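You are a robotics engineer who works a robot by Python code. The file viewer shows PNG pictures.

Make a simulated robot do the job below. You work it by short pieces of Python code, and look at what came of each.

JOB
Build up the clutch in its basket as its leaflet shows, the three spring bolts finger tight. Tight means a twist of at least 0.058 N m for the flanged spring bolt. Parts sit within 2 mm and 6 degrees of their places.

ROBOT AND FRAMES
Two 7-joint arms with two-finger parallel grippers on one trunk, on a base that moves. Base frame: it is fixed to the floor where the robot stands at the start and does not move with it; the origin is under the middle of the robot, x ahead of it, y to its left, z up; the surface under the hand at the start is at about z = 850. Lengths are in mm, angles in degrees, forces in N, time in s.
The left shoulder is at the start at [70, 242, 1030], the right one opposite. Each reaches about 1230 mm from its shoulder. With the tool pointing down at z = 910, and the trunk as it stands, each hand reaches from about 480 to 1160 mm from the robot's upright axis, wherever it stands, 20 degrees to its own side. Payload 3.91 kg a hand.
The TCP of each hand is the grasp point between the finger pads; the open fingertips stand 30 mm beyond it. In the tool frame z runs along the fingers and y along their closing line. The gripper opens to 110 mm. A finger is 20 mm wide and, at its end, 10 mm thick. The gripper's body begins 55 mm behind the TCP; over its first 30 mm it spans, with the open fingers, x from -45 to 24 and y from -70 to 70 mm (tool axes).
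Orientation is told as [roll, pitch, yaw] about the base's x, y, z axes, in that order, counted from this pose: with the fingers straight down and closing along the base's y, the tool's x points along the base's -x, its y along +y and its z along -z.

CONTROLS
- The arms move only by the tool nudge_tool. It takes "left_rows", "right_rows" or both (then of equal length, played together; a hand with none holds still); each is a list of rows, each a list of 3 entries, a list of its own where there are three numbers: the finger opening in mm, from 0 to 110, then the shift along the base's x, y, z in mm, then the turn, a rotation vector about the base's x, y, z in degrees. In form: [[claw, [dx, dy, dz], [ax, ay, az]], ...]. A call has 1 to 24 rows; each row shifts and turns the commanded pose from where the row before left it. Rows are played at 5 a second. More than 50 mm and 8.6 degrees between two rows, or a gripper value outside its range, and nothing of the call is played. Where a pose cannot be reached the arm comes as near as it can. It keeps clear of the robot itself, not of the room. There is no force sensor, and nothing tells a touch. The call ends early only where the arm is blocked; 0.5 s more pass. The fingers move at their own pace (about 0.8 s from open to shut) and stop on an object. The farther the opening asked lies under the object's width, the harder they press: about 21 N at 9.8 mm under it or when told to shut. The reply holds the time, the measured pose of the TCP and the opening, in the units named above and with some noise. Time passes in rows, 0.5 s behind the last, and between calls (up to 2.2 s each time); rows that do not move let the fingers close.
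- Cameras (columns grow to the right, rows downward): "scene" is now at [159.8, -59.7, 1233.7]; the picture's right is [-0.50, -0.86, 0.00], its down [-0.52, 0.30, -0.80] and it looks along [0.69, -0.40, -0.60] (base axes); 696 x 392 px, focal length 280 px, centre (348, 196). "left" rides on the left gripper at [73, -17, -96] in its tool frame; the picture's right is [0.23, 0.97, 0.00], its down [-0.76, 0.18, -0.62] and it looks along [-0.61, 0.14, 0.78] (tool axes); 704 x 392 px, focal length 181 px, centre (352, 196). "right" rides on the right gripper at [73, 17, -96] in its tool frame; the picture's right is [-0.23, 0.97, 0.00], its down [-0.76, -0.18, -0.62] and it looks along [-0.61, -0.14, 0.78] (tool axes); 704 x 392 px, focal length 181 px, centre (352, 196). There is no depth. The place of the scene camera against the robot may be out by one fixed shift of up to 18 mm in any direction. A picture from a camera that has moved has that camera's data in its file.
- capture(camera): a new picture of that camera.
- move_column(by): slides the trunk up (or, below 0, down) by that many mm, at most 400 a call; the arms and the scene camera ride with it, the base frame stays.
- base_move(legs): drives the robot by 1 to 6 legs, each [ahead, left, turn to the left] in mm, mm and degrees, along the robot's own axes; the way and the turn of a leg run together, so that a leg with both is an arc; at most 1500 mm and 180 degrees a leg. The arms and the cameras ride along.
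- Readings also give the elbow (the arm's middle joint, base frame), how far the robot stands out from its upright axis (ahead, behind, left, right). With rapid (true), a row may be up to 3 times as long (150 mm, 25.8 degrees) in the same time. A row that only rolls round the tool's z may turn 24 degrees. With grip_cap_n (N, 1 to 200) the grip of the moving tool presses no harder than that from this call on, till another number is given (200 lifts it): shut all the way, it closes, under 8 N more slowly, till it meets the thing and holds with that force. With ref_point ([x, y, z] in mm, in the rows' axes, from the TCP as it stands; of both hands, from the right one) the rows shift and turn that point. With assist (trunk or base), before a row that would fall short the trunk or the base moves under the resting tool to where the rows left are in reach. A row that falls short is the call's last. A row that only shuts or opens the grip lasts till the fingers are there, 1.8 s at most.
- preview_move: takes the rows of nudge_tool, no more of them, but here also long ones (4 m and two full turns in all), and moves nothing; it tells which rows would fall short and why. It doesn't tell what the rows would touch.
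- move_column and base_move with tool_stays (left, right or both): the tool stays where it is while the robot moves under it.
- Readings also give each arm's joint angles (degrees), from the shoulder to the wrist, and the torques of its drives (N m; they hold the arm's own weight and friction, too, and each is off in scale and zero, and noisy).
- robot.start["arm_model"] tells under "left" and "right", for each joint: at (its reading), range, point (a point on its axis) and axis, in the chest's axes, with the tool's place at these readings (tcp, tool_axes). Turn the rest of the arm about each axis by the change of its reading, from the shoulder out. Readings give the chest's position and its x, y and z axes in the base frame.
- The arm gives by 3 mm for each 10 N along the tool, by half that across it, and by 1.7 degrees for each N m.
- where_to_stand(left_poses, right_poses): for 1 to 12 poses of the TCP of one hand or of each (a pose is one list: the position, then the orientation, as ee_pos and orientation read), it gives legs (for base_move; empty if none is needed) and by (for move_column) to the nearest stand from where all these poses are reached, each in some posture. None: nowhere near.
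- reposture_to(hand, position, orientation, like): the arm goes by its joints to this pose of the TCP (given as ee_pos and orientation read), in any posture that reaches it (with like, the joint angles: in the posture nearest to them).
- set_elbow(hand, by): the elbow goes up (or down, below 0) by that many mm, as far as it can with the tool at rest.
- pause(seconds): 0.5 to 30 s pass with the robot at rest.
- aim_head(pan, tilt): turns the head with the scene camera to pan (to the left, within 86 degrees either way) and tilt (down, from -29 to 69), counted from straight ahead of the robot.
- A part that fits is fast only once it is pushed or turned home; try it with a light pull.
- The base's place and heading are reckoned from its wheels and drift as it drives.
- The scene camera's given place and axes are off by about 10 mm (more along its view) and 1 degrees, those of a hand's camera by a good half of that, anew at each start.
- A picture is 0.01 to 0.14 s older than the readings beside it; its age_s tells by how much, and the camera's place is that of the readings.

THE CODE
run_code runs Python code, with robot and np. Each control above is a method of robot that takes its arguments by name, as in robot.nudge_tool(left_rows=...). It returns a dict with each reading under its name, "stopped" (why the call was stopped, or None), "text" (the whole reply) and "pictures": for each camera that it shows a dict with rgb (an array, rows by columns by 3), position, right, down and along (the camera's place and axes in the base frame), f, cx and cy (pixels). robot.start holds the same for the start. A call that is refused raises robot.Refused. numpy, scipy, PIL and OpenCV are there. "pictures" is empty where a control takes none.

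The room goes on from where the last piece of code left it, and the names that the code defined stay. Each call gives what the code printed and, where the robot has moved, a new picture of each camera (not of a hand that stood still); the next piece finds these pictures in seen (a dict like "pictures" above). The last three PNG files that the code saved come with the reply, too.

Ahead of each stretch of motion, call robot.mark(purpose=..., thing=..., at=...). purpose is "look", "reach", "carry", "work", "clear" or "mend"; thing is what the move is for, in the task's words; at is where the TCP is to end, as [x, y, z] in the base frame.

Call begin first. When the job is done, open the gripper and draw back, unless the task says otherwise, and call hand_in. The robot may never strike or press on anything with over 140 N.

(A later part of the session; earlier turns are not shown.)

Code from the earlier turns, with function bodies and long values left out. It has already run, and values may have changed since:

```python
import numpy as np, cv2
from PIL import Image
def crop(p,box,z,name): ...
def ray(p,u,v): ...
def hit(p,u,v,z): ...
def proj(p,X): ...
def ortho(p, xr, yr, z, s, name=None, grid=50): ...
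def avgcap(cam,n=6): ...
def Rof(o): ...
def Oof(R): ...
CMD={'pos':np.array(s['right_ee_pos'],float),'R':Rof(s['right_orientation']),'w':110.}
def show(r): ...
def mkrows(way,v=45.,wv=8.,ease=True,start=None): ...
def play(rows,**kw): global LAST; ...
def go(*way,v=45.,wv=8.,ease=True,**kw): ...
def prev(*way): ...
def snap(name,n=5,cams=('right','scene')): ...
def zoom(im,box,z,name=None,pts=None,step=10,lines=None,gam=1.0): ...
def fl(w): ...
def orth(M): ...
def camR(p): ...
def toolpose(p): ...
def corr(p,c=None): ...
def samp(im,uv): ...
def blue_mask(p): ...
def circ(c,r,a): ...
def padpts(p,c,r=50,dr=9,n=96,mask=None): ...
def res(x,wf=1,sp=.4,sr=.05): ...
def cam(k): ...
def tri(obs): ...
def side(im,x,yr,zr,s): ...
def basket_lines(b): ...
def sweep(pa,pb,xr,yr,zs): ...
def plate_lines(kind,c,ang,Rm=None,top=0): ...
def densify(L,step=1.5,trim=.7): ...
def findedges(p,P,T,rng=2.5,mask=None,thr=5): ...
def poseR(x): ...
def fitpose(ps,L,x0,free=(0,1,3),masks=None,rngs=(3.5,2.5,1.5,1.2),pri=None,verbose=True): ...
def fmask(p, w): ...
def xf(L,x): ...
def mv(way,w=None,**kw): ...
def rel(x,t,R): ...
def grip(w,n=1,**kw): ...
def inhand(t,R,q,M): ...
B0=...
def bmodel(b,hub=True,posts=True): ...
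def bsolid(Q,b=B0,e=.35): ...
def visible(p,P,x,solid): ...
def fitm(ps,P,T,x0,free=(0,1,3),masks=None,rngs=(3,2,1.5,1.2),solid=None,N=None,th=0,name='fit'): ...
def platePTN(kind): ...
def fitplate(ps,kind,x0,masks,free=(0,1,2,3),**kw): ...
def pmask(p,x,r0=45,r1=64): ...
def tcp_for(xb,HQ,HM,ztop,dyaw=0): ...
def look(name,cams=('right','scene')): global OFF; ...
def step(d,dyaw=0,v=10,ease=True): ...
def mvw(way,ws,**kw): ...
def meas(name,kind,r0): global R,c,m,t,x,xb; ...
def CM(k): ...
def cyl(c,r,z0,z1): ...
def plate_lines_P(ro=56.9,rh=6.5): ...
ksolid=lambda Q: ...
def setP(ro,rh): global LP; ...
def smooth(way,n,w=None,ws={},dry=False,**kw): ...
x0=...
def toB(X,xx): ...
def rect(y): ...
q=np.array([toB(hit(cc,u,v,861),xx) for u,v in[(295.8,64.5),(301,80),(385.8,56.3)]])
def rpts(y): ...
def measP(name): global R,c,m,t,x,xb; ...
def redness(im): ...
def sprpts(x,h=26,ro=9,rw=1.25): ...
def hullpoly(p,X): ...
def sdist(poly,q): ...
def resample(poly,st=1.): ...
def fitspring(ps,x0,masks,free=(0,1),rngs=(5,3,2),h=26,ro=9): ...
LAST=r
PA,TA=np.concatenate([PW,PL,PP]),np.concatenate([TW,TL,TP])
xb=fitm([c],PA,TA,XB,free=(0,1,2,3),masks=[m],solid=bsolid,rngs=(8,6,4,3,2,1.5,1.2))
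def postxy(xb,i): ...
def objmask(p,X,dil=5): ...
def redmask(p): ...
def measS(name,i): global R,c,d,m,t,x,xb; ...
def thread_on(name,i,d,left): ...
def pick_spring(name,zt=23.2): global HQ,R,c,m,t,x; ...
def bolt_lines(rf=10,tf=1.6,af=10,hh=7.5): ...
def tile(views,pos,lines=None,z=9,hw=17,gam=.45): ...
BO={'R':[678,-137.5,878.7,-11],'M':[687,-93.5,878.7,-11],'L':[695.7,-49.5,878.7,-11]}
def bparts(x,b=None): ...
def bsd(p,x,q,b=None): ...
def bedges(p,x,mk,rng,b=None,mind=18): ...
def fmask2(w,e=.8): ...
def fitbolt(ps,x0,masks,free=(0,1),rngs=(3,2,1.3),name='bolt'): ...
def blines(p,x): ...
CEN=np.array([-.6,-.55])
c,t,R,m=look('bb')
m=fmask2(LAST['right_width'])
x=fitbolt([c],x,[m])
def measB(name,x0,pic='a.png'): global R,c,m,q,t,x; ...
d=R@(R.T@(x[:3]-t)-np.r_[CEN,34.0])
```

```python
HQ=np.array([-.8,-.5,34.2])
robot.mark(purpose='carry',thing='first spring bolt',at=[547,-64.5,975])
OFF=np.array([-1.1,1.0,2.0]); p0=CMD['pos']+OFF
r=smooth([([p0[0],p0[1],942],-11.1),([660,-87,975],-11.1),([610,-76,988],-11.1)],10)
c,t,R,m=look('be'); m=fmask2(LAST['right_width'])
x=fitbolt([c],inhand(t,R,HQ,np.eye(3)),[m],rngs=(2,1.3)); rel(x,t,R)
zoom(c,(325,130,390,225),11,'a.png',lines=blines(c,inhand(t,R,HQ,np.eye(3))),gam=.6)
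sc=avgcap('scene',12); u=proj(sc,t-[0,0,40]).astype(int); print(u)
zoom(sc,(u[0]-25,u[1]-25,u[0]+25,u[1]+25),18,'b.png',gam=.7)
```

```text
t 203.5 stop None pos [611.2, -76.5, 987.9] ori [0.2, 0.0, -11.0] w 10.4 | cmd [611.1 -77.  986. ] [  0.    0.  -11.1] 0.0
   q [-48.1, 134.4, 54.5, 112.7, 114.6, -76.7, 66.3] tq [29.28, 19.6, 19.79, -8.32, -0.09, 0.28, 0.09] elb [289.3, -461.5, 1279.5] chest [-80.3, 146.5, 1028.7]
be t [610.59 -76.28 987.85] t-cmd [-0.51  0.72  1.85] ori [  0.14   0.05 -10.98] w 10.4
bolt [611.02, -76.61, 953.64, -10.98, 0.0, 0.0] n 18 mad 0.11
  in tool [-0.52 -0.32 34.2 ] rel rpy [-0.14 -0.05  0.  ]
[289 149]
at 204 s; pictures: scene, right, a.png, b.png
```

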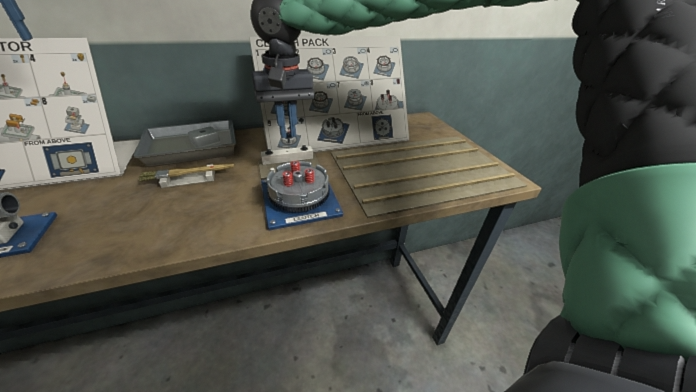

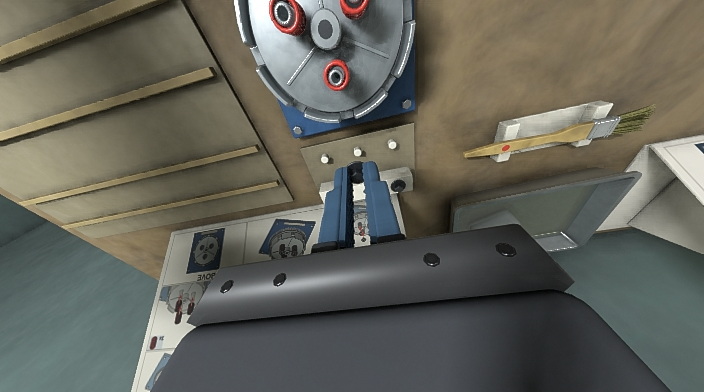

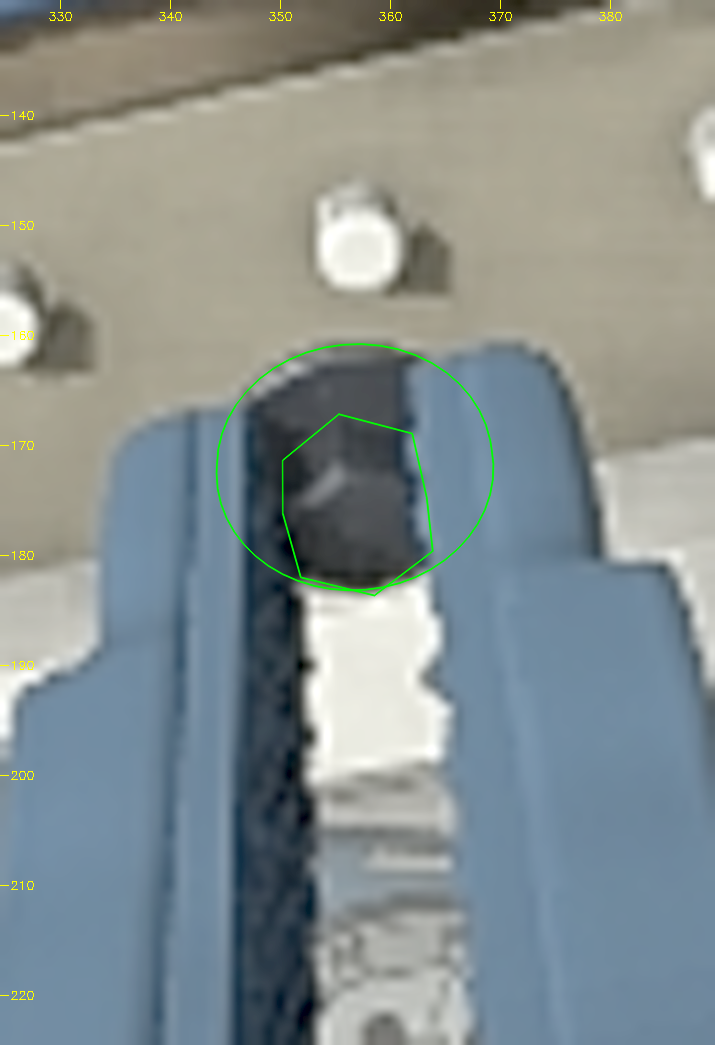

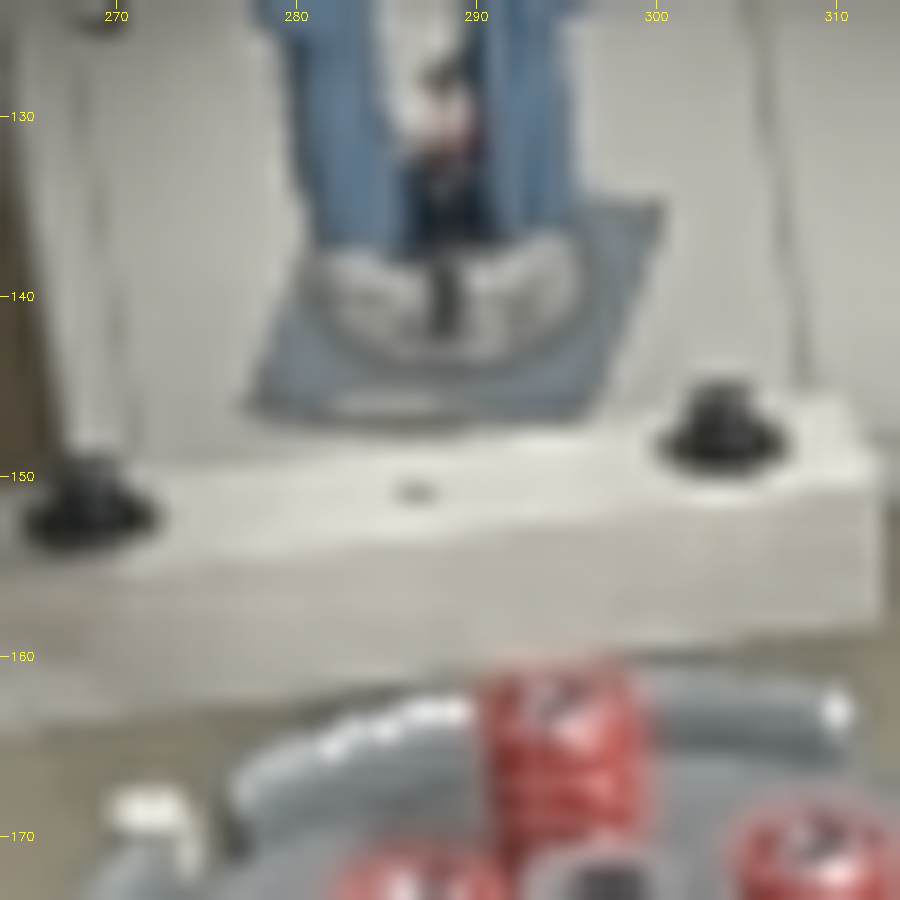

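```python
X0=t+R@HQ; print([ (L_,(proj(sc,X0-[0,0,1.5+L_])-proj(sc,X0)).round(1)) for L_ in(12,14,16,18)])
YAW=-11.1
def twist(dp,dyaw,n=None,w=None,wmax=23.5,lin=False,**kw):
    global YAW
    n=n or int(np.ceil(abs(dyaw)/wmax+1)); wt=np.ones(n)
    if n>3: wt[0]=wt[-1]=.5
    wt/=wt.sum(); w=CMD['w'] if w is None else w
    rows=[[float(w),[float(a*k) for a in dp],[0.,0.,float(dyaw*k)]] for k in wt]
    r=play(rows,**kw); YAW+=dyaw
    for ln in r['text'].split('\n'):
        if 'reach' in ln or 'allow' in ln or 'short' in ln or 'block' in ln: print('   ',ln)
    return r
XB=np.array([521.85,-60.2,895.35,-11.1,0,0])
OFF=np.array([-.8,.6,1.5])
Rn=Rof([0,0,YAW+240]); p=postxy(XB,0)+[0,0,15+1.5+8]-Rn@HQ; print(p)
dp=p-OFF-CMD['pos']
rows=[[0.,[float(a/12) for a in dp],[0,0,20.]]]*12
print(robot.preview_move(right_rows=rows)['text'])
```

```text
[(12, array([0.7, 5.5])), (14, array([0.9, 6.4])), (16, array([1. , 7.2])), (18, array([1.1, 8. ]))]
[548.26629116 -64.93140804 983.75      ]
every row is in reach
at 204 s; pictures: scene
```

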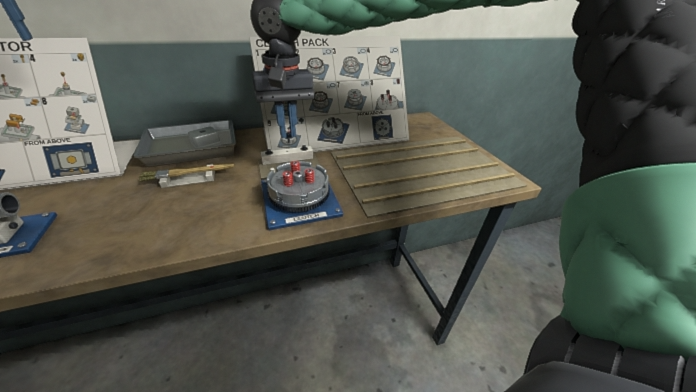

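```python
r=twist(dp,240,n=13,rapid=True)
def measI(name,i,pic='a.png'):
    global c,t,R,m,x,xb,d,q,x0
    c,t,R,m=look(name); w=LAST['right_width']
    x0=inhand(t,R,HQ,np.eye(3))
    mb=objmask(c,np.concatenate(bparts(x0)),5)
    xb=fitm([c],PA,TA,XB,free=(0,1,2,3),masks=[m|redmask(c)|mb],solid=bsolid); E=fitm.E[0][1]
    d=postxy(xb,i)-x0[:3]; print('post - flange top',d.round(2),'post in tool',(R.T@(postxy(xb,i)-t)).round(2))
    zoom(c,(325,130,390,200),14,pic,lines=blines(c,x0)+[proj(c,l) for l in xf(bmodel(B0,hub=False)[-6:],xb)],gam=.6)
    zoom(c,(220,30,500,260),4,'b.png',pts=E)
measI('bf',0)
```

```text
t 206.5 stop None pos [548.2, -64.7, 984.2] ori [0.1, -0.3, -130.9] w 10.4 | cmd [549.1 -65.5 982.2] [   0.     0.  -131.1] 0.0
   q [-52.1, 129.8, 62.6, 121.0, 111.1, -81.2, -165.7] tq [28.29, 19.44, 19.37, -8.23, -0.07, 0.41, 0.41] elb [281.6, -488.3, 1241.7] chest [-80.5, 146.3, 1029.2]
    right joints allow a turn about the tool's z of: [350.0, 0.0]
bf t [547.71 -64.39 984.12] t-cmd [-1.35  1.14  1.87] ori [   0.14   -0.22 -130.99] w 10.4
fit [520.05, -60.53, 895.25, -11.11, 0.0, 0.0] n 330 mad 0.22
post - flange top [ -1.22  -0.72 -24.97] post in tool [-2.05 -1.01 59.18]
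at 207 s; pictures: scene, right, a.png, b.png
```

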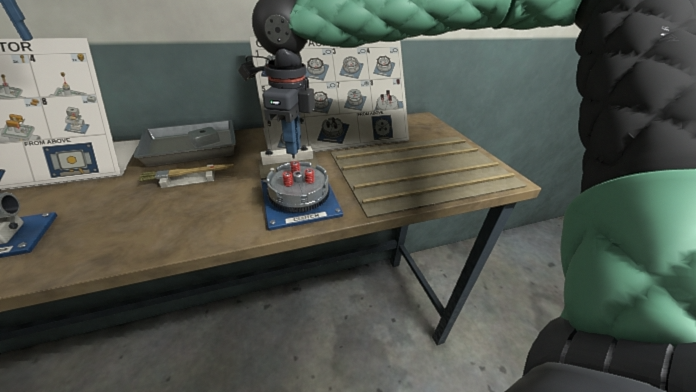

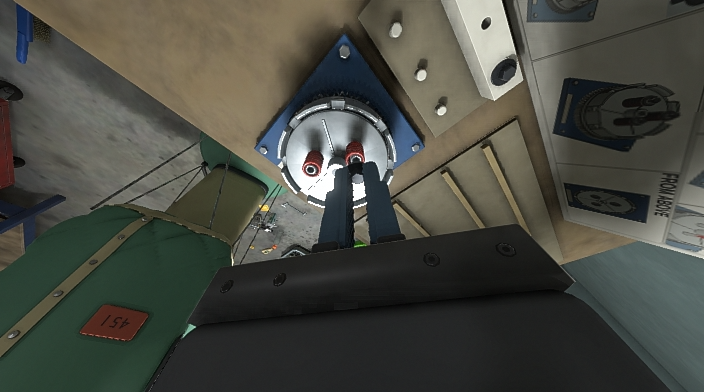

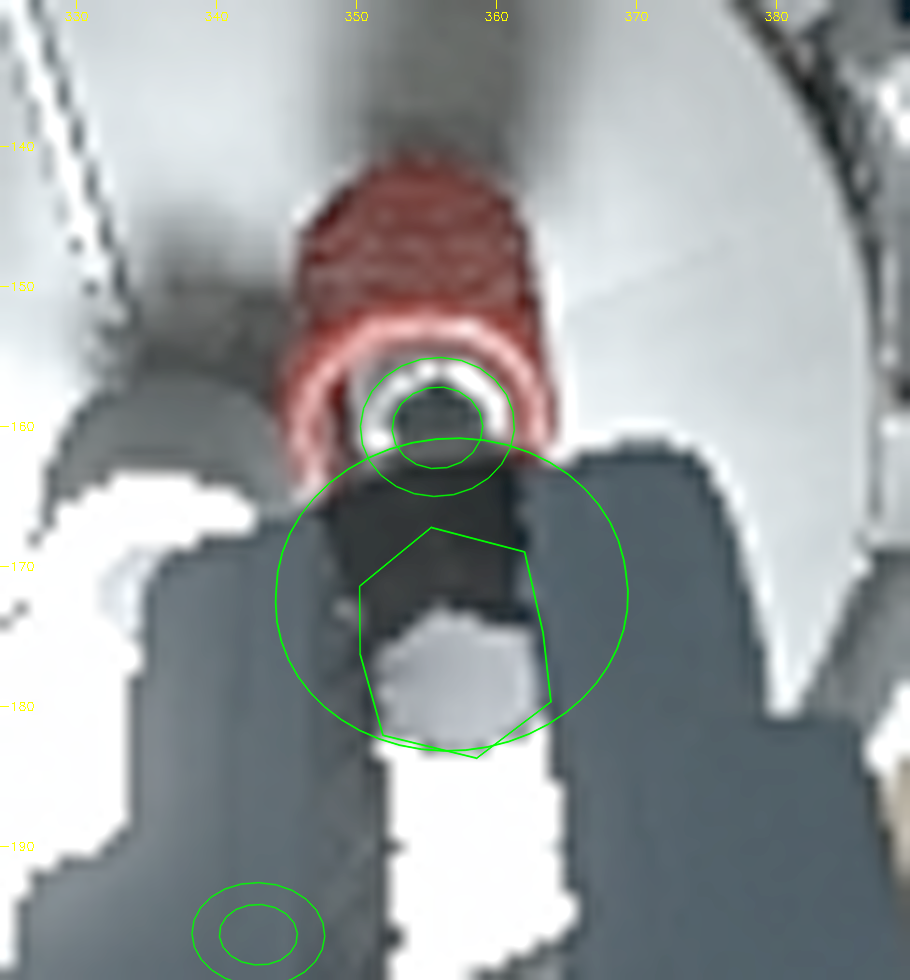

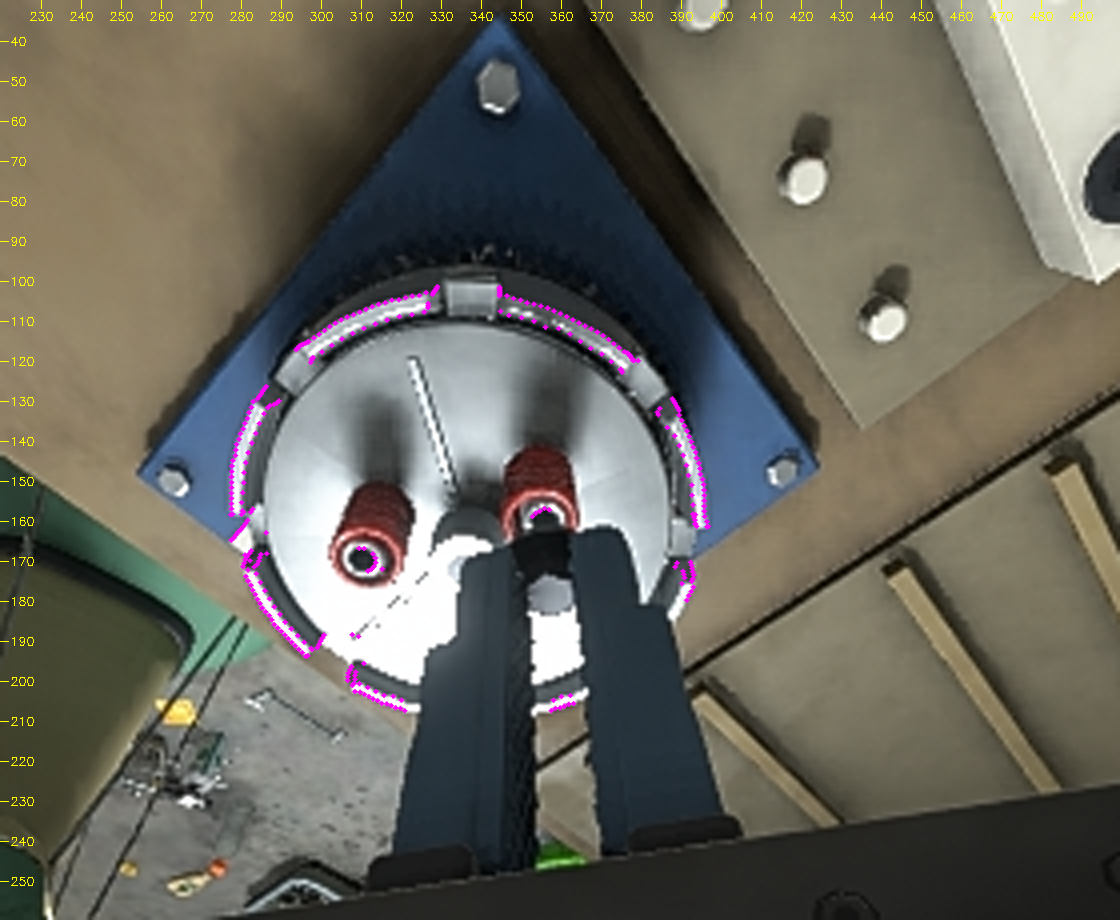

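```python
HQ=np.array([-.7,-.45,34.2])
r=step([d[0],d[1],-6.5],0,v=3,ease=False)
measI('bg',0)
```

```text
t 207.6 stop None pos [545.6, -65.0, 975.7] ori [0.1, -0.3, -131.2] w 10.4 | cmd [547.8 -66.3 975.8] [   0.     0.  -131.1] 0.0
   q [-52.4, 129.7, 62.1, 121.5, 110.5, -80.5, -165.2] tq [28.84, 20.35, 19.54, -6.56, -0.25, 0.45, 0.21] elb [285.4, -490.6, 1241.8] chest [-80.6, 146.3, 1029.2]
bg t [545.45 -64.3  976.11] t-cmd [-2.39  1.95  0.36] ori [ 4.000e-02 -1.800e-01 -1.313e+02] w 10.4
fit [519.47, -59.87, 895.79, -12.2, 0.0, 0.0] n 316 mad 0.18
post - flange top [  0.28  -0.74 -16.42] post in tool [-1.02  0.24 50.62]
at 208 s; pictures: scene, right, a.png, b.png
```

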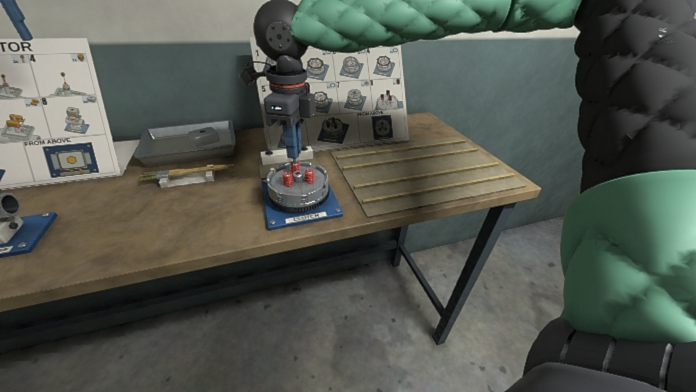

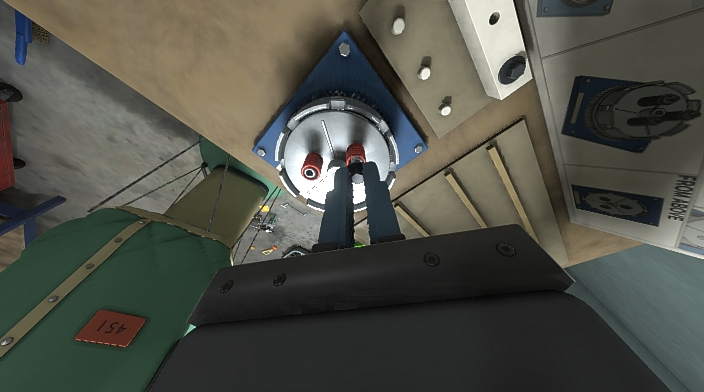

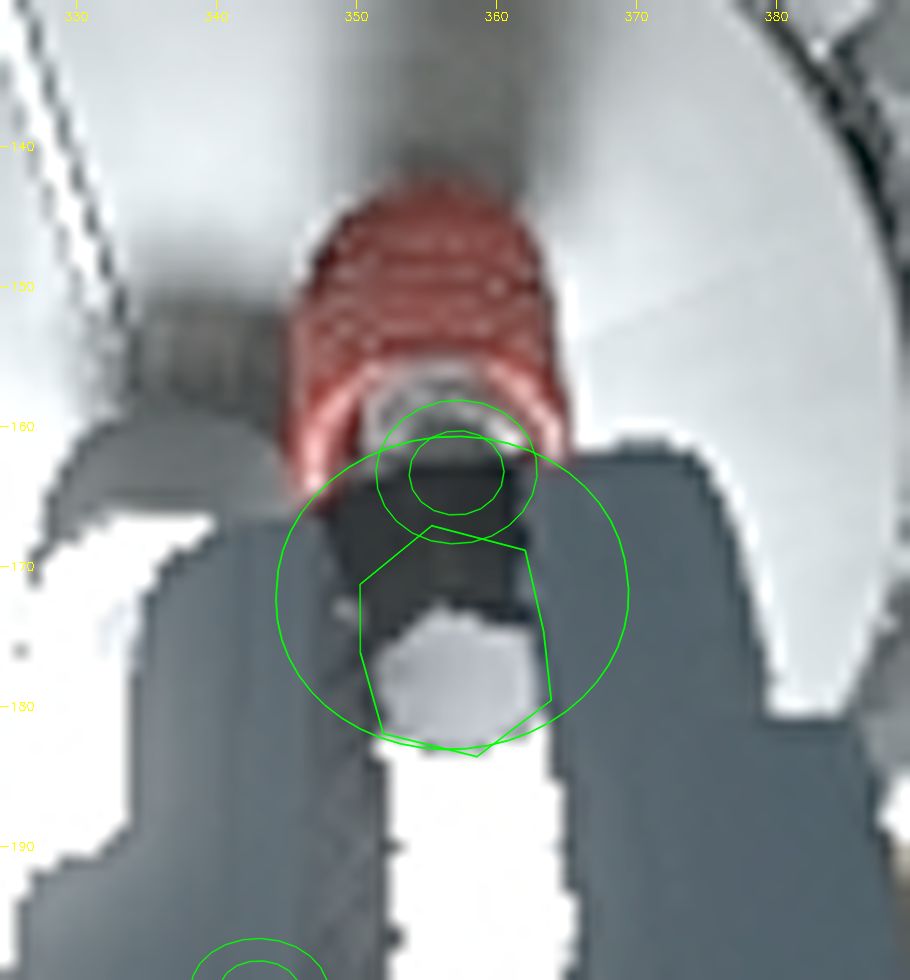

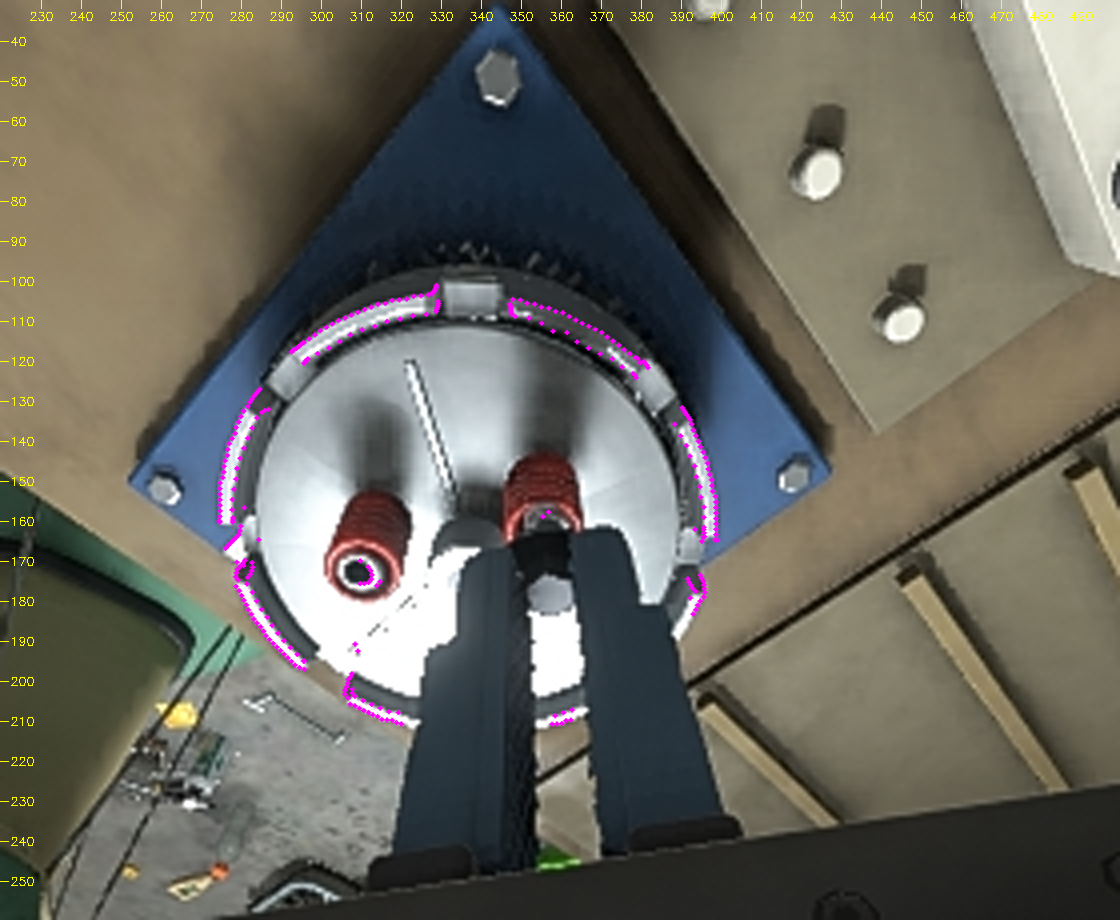

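```python
def measI(name,i,pic='a.png',big=False):
    global c,t,R,m,x,xb,d,q,x0
    c,t,R,m=look(name); w=LAST['right_width']
    x0=inhand(t,R,HQ,np.eye(3))
    mb=objmask(c,np.concatenate(bparts(x0)),5)
    xb=fitm([c],PA,TA,XB,free=(0,1,2),masks=[m|redmask(c)|mb],solid=bsolid,rngs=(4,3,2,1.5,1.2)); E=fitm.E[0][1]
    d=postxy(xb,i)-x0[:3]; print('post - flange top',d.round(2),'post in tool',(R.T@(postxy(xb,i)-t)).round(2))
    zoom(c,(325,135,390,200),14,pic,lines=blines(c,x0)+[proj(c,l) for l in xf(bmodel(B0,hub=False)[-6:],xb)],gam=.6)
    if big: zoom(c,(220,30,500,260),4,'b.png',pts=E)
measI('bg',0)
r=step([.2,-.1,-5],0,v=1.3,ease=False)
measI('bh',0)
sc=avgcap('scene',12); u=proj(sc,t-[0,0,40]).astype(int)+[-1,-10]
zoom(sc,(u[0]-20,u[1]-20,u[0]+20,u[1]+20),20,'b.png',gam=.7)
```

```text
bg t [545.45 -64.3  976.11] t-cmd [-2.39  1.95  0.36] ori [ 4.000e-02 -1.800e-01 -1.313e+02] w 10.4
fit [519.43, -59.75, 895.68, -11.1, 0.0, 0.0] n 315 mad 0.18
post - flange top [  0.34  -0.13 -16.53] post in tool [-0.53 -0.12 50.73]
t 208.6 stop None pos [544.3, -63.5, 973.8] ori [0.1, -0.3, -131.2] w 10.4 | cmd [548.  -66.4 970.8] [   0.     0.  -131.1] 0.0
   q [-52.5, 129.7, 61.9, 121.6, 110.3, -80.3, -165.1] tq [28.56, 19.08, 19.85, -7.11, -0.23, 0.4, 0.17] elb [285.4, -491.2, 1243.2] chest [-80.5, 146.3, 1029.2]
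bh t [544.87 -63.61 973.02] t-cmd [-3.18  2.74  2.27] ori [ 6.0000e-02 -2.0000e-01 -1.3113e+02] w 10.4
fit [519.1, -59.49, 895.7, -11.1, 0.0, 0.0] n 328 mad 0.2
post - flange top [  0.6   -0.54 -13.42] post in tool [-0.66  0.34 47.62]
at 209 s; pictures: scene, a.png, b.png
```

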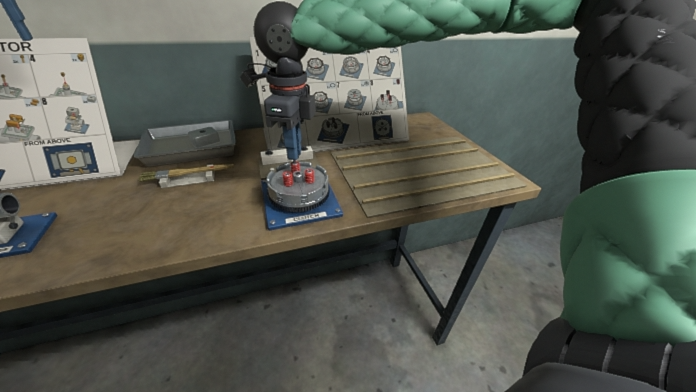

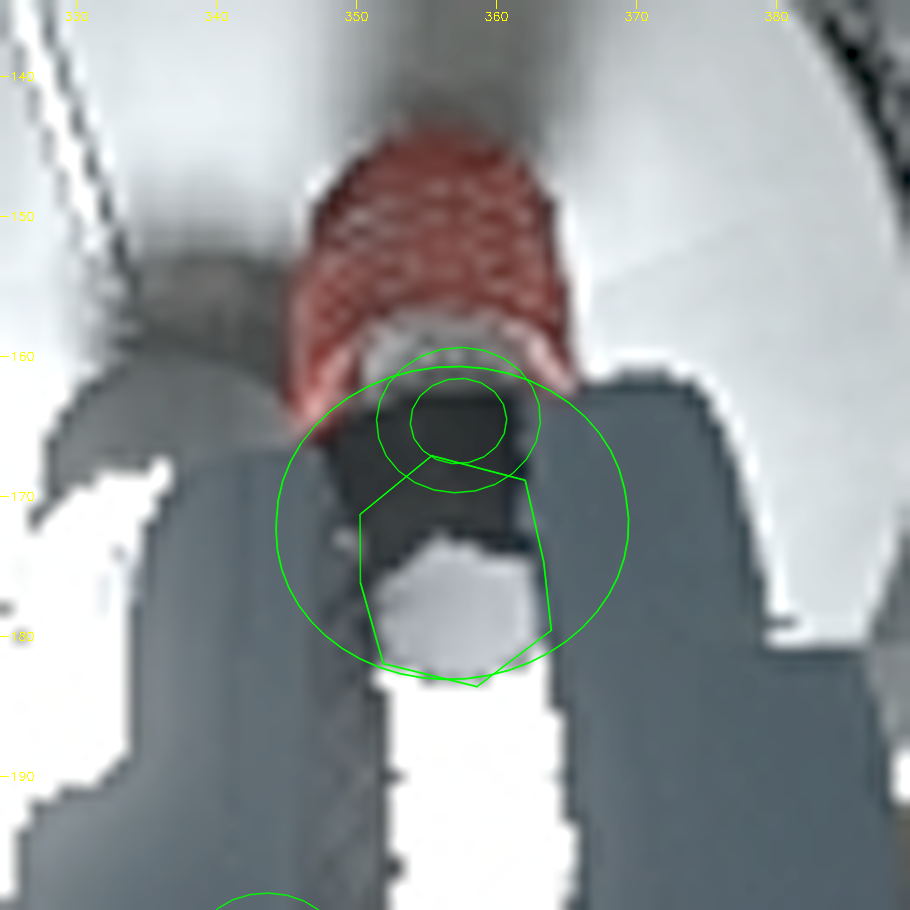

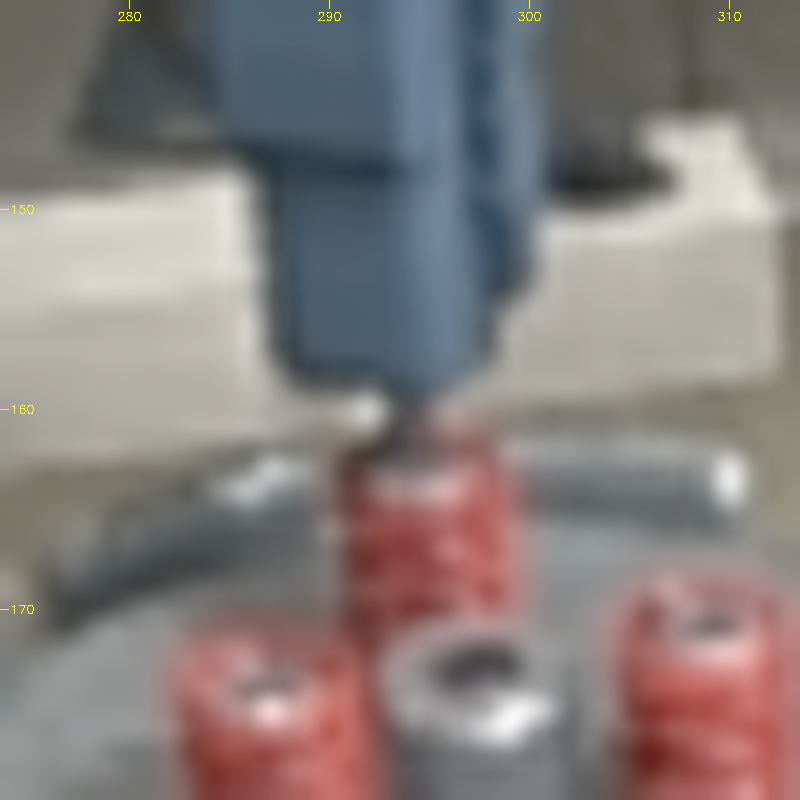

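```python
r=step([.3,-.3,-5],0,v=1.3,ease=False)
measI('bi',0)
```

```text
t 209.8 stop None pos [546.7, -64.9, 967.3] ori [0.1, -0.3, -131.2] w 10.4 | cmd [548.3 -66.7 965.8] [   0.     0.  -131.1] 0.0
   q [-52.8, 129.6, 61.6, 121.7, 109.9, -79.9, -165.1] tq [28.54, 18.23, 20.61, -7.23, -0.23, 0.46, 0.19] elb [285.9, -489.2, 1239.5] chest [-80.5, 146.3, 1029.2]
bi t [546.07 -65.16 966.53] t-cmd [-2.27  1.49  0.78] ori [ 8.0000e-02 -2.1000e-01 -1.3127e+02] w 10.4
fit [519.97, -59.9, 894.11, -11.1, 0.0, 0.0] n 314 mad 0.2
post - flange top [ 0.26  0.61 -8.52] post in tool [-4.000e-02 -6.700e-01  4.271e+01]
at 210 s; pictures: scene, right, a.png
```

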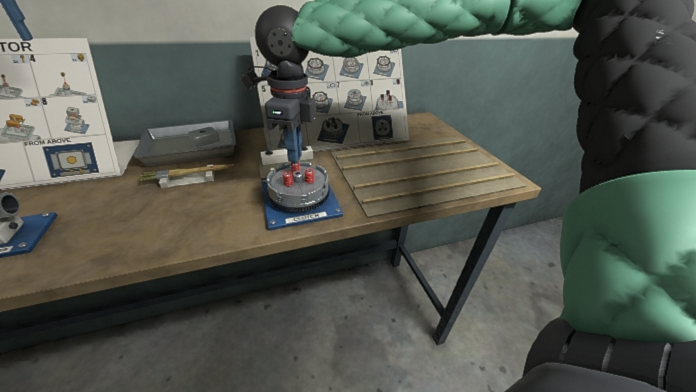

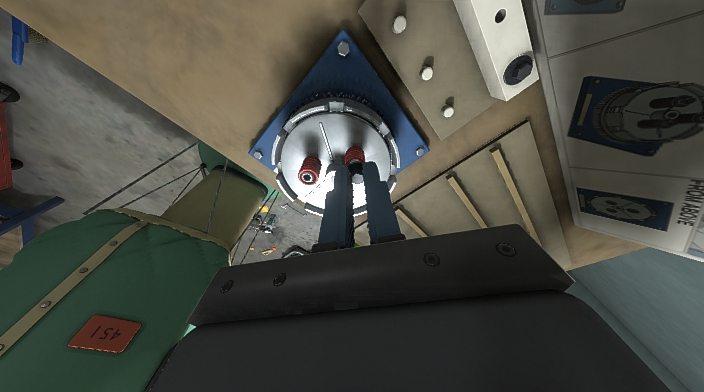

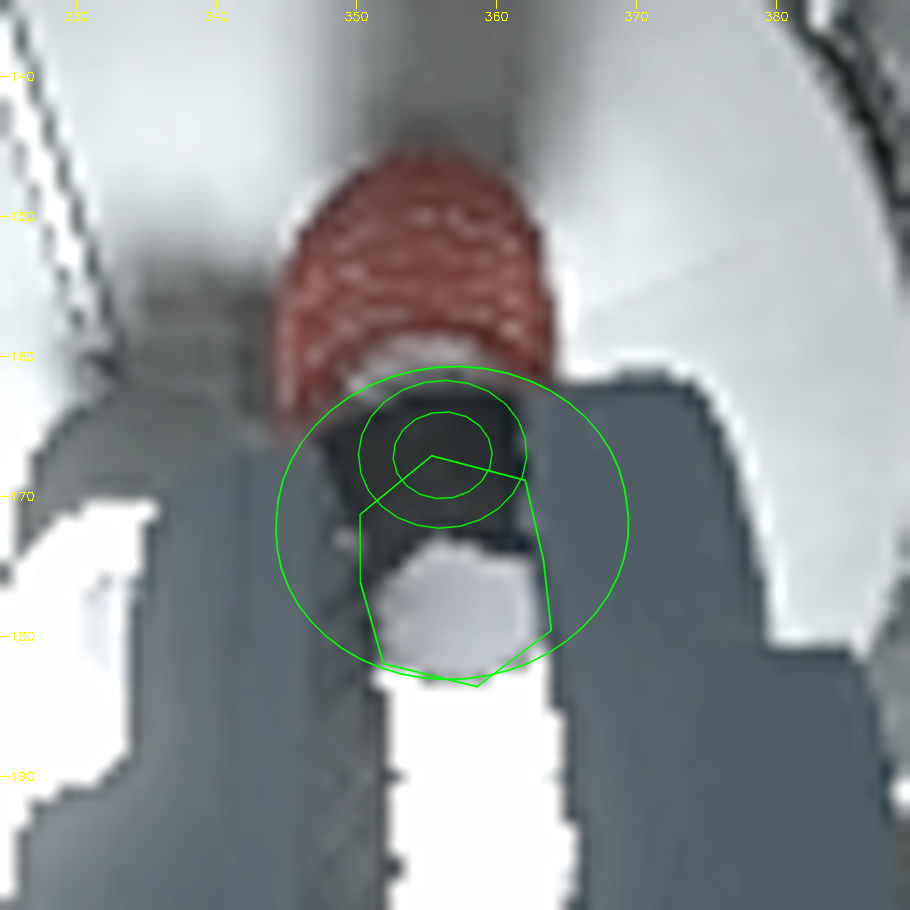

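```python
r=step([.1,.2,-4],0,v=1.3,ease=False)
measI('bj',0)
```

```text
t 210.8 stop None pos [546.1, -64.5, 964.9] ori [0.1, -0.4, -131.3] w 10.4 | cmd [548.4 -66.5 961.8] [   0.     0.  -131.1] 0.0
   q [-53.0, 129.8, 61.4, 121.7, 109.8, -79.7, -165.1] tq [27.5, 21.71, 19.57, -7.72, -0.44, 1.29, 0.24] elb [286.0, -490.4, 1240.5] chest [-81.1, 147.0, 1031.4]
bj t [545.9  -64.67 964.5 ] t-cmd [-2.54  1.79  2.75] ori [ 2.0000e-02 -3.2000e-01 -1.3132e+02] w 10.4
fit [519.82, -59.61, 895.81, -11.1, 0.0, 0.0] n 326 mad 0.2
post - flange top [ 0.35  0.43 -4.8 ] post in tool [-0.12 -0.48 39.  ]
at 211 s; pictures: scene, right, a.png
```

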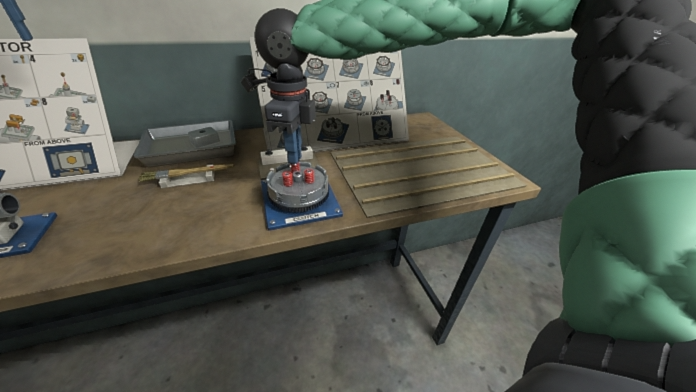

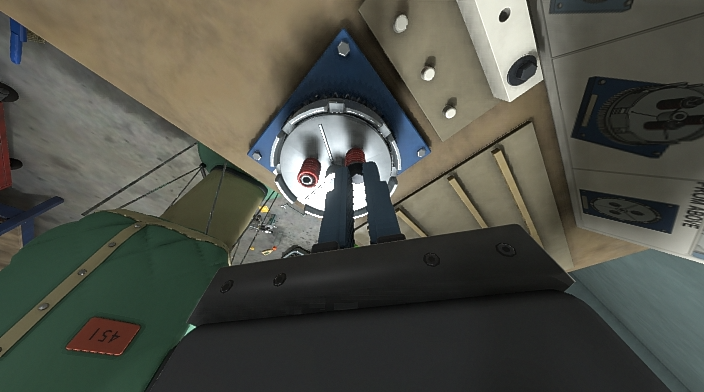

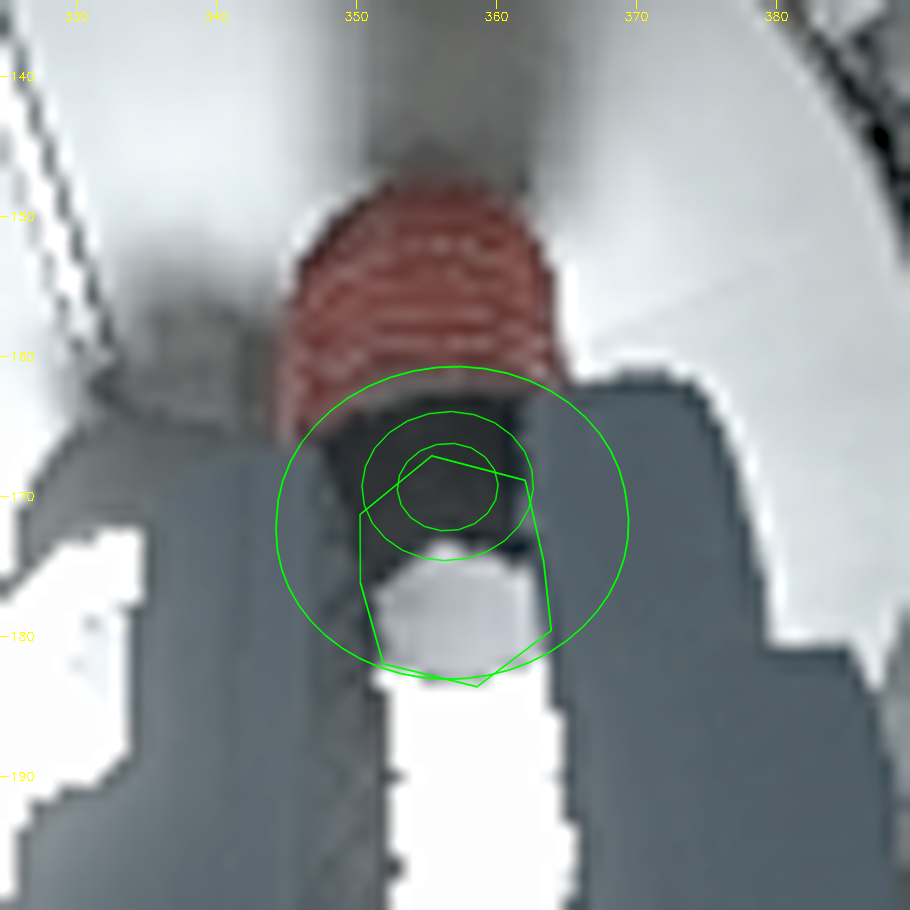

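```python
r=step([.2,.3,-2.5],0,v=1.3,ease=False)
measI('bk',0)
```

```text
t 211.4 stop None pos [546.1, -64.4, 964.9] ori [0.1, -0.5, -131.3] w 10.4 | cmd [548.6 -66.2 959.2] [   0.     0.  -131.1] 0.0
   q [-53.0, 129.9, 61.3, 121.6, 109.7, -79.7, -165.1] tq [24.11, 22.98, 16.0, -6.9, -0.49, 2.17, 0.28] elb [288.2, -488.4, 1238.2] chest [-81.6, 146.9, 1031.5]
bk t [545.91 -64.56 964.49] t-cmd [-2.73  1.6   5.24] ori [ 1.0000e-01 -4.0000e-01 -1.3131e+02] w 10.4
fit [519.82, -59.6, 895.82, -11.1, 0.0, 0.0] n 324 mad 0.21
post - flange top [ 0.33  0.39 -4.78] post in tool [-0.15 -0.47 38.98]
at 211 s; pictures: scene, a.png
```

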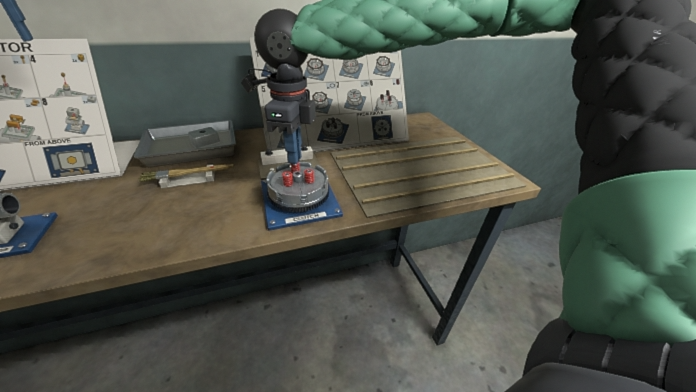

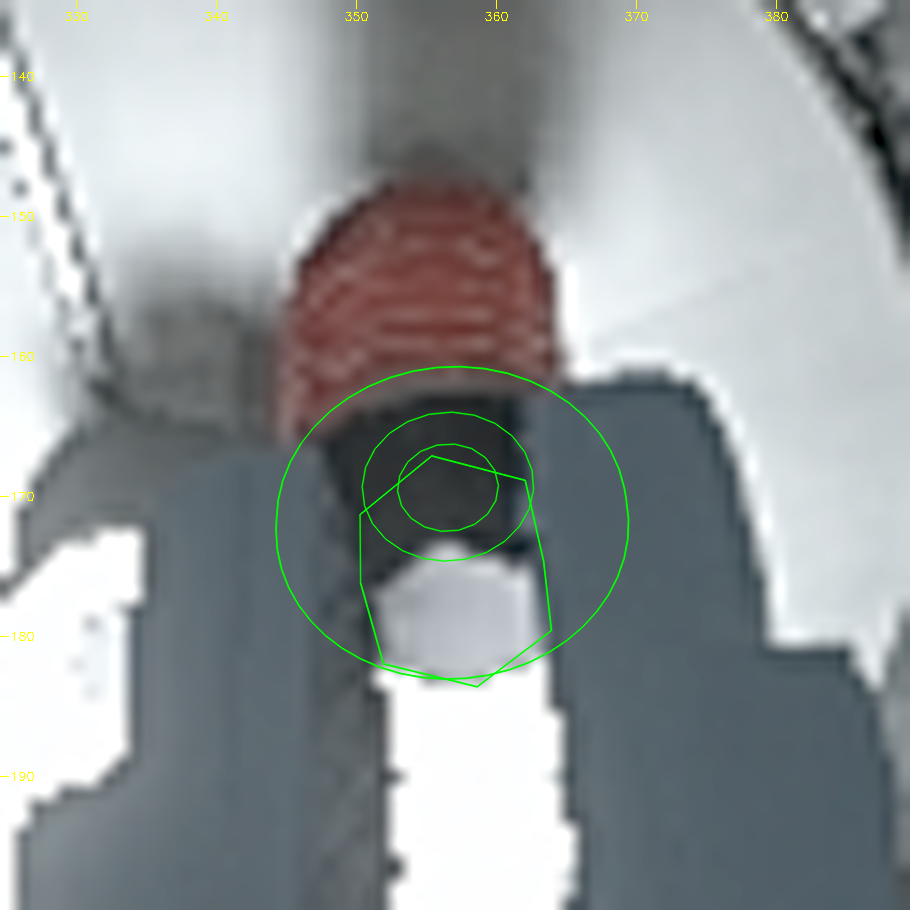

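```python
robot.mark(purpose='work',thing='first spring bolt',at=[546,-64.5,963])
def roll(dyaw,pre=None,post=None,w=None,wmax=23.5,**kw):
    global YAW
    w=float(CMD['w'] if w is None else w); n=int(np.ceil(abs(dyaw)/wmax+1)); wt=np.ones(n)
    if n>3: wt[0]=wt[-1]=.5
    wt/=wt.sum(); rows=(pre or [])+[[w,[0.,0.,0.],[0.,0.,float(dyaw*k)]] for k in wt]+(post or [])
    r=play(rows,**kw); YAW+=dyaw
    for ln in r['text'].split('\n'):
        if 'reach' in ln or 'allow' in ln or 'short' in ln or 'block' in ln: print('   ',ln)
    return r
r=roll(-300,pre=[[0.,[0,0,1.3],[0,0,0]]],wmax=21)
measI('bl',0,big=True)
```

```text
t 215.3 stop None pos [547.2, -65.3, 962.9] ori [-0.2, -0.3, -71.3] w 10.4 | cmd [548.6 -66.2 960.6] [  0.    0.  -71.1] 0.0
   q [-39.3, 137.1, 43.5, 121.6, 117.2, -67.8, 129.7] tq [28.48, 21.22, 19.37, -12.86, -0.91, 1.49, 0.24] elb [264.1, -442.7, 1332.0] chest [-81.5, 147.5, 1031.2]
    right joints allow a turn about the tool's z of: [50.0, -300.0]
bl t [547.07 -65.59 963.03] t-cmd [-1.57  0.57  2.48] ori [ -0.22  -0.22 -71.32] w 10.4
fit [521.18, -61.2, 895.68, -11.1, 0.0, 0.0] n 366 mad 0.24
post - flange top [-0.09  0.35 -3.45] post in tool [-0.32 -0.41 37.64]
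at 215 s; pictures: scene, right, a.png, b.png
```

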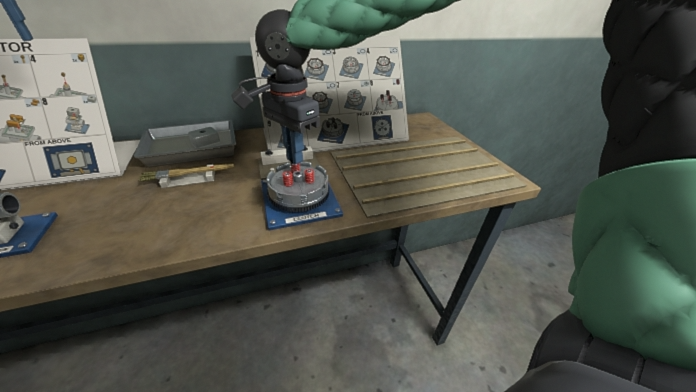

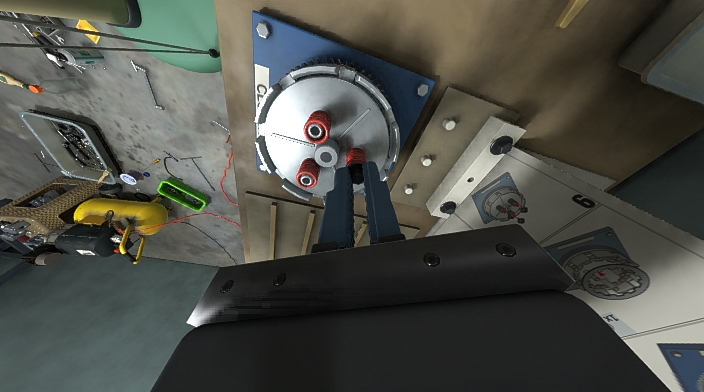

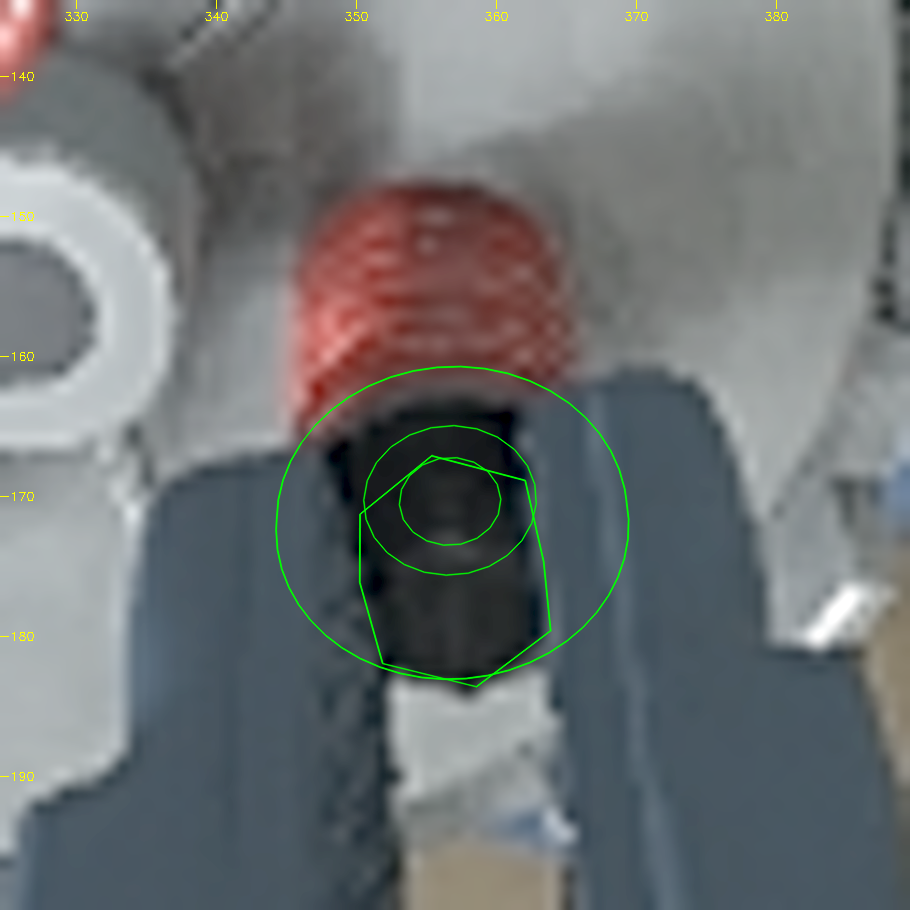

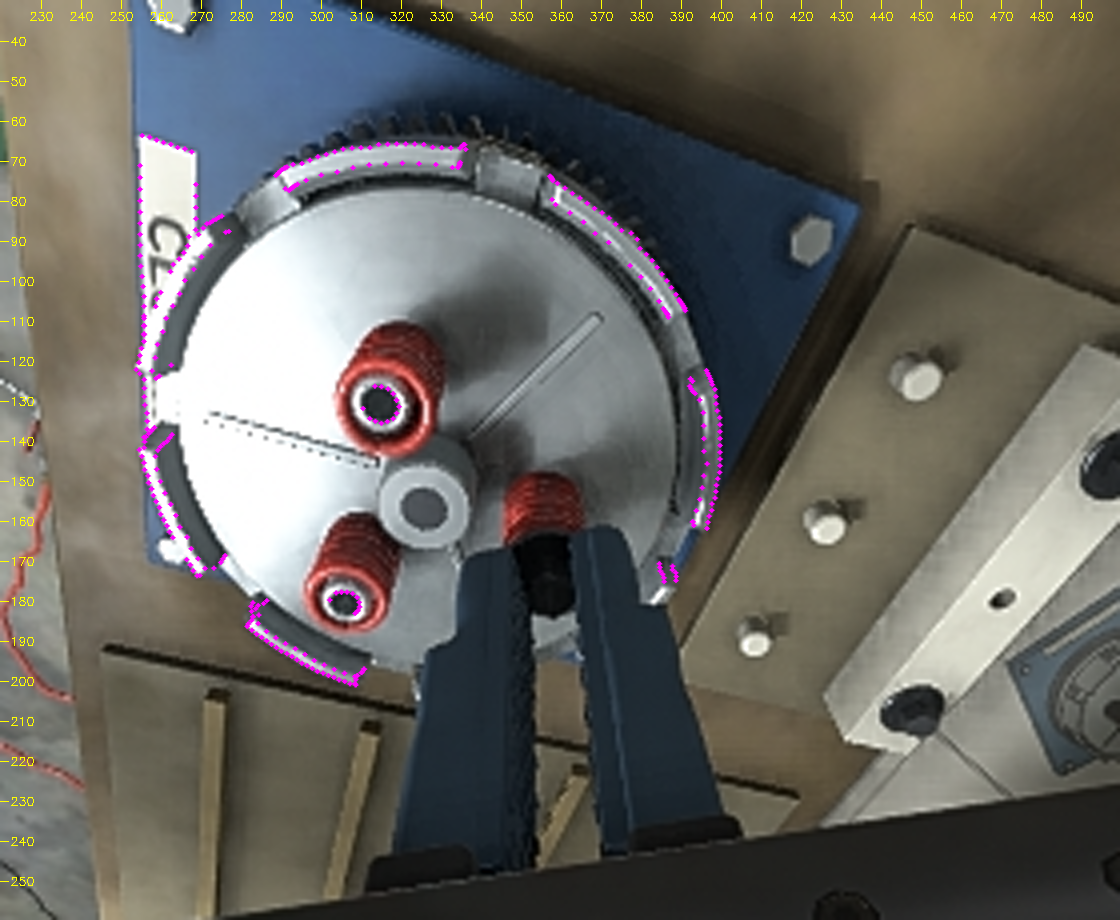

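```python
Z=[0.,0.,0.]
r=roll(300,pre=[[19.,[0,0,1.],Z],[19.,[0,0,1.],Z]],w=19)
def measT(name,i,pic='a.png',zb=3.3):
    global c,t,R,m,xb,d,q
    c,t,R,m=look(name); w=LAST['right_width']
    x0=np.r_[postxy(XB,i)+[0,0,zb],0,0,0]; mb=objmask(c,np.concatenate(bparts(x0)),9)
    xb=fitm([c],PA,TA,XB,free=(0,1,2),masks=[m|redmask(c)|mb],solid=bsolid,rngs=(4,3,2,1.5,1.2))
    q=R.T@(postxy(xb,i)-t); print('post in tool',q.round(2))
    x0=np.r_[postxy(xb,i)+[0,0,zb],Oof(R)[2],0,0]
    A=zoom(c,(335,148,380,195),14,lines=blines(c,x0),gam=.6); Bq=zoom(c,(335,148,380,195),14,gam=.6)
    Image.fromarray(np.hstack([A,Bq])).save(pic)
measT('bm',0,zb=3.6)
```

```text
t 218.9 stop None pos [546.7, -64.5, 964.9] ori [0.1, -0.5, -130.8] w 19.4 | cmd [548.6 -66.2 962.6] [   0.     0.  -131.1] 19.0
   q [-53.4, 129.5, 61.8, 121.7, 109.6, -80.0, -165.3] tq [28.07, 18.16, 19.69, -7.34, 0.03, 0.33, 0.32] elb [286.4, -490.7, 1239.7] chest [-80.8, 147.3, 1030.2]
    right joints allow a turn about the tool's z of: [350.0, 0.0]
bm t [546.79 -64.82 964.86] t-cmd [-1.85  1.33  2.31] ori [ 8.0000e-02 -3.5000e-01 -1.3101e+02] w 19.4
fit [520.21, -59.56, 895.71, -11.1, 0.0, 0.0] n 314 mad 0.18
post in tool [-0.27 -1.02 39.45]
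at 219 s; pictures: scene, right, a.png
```

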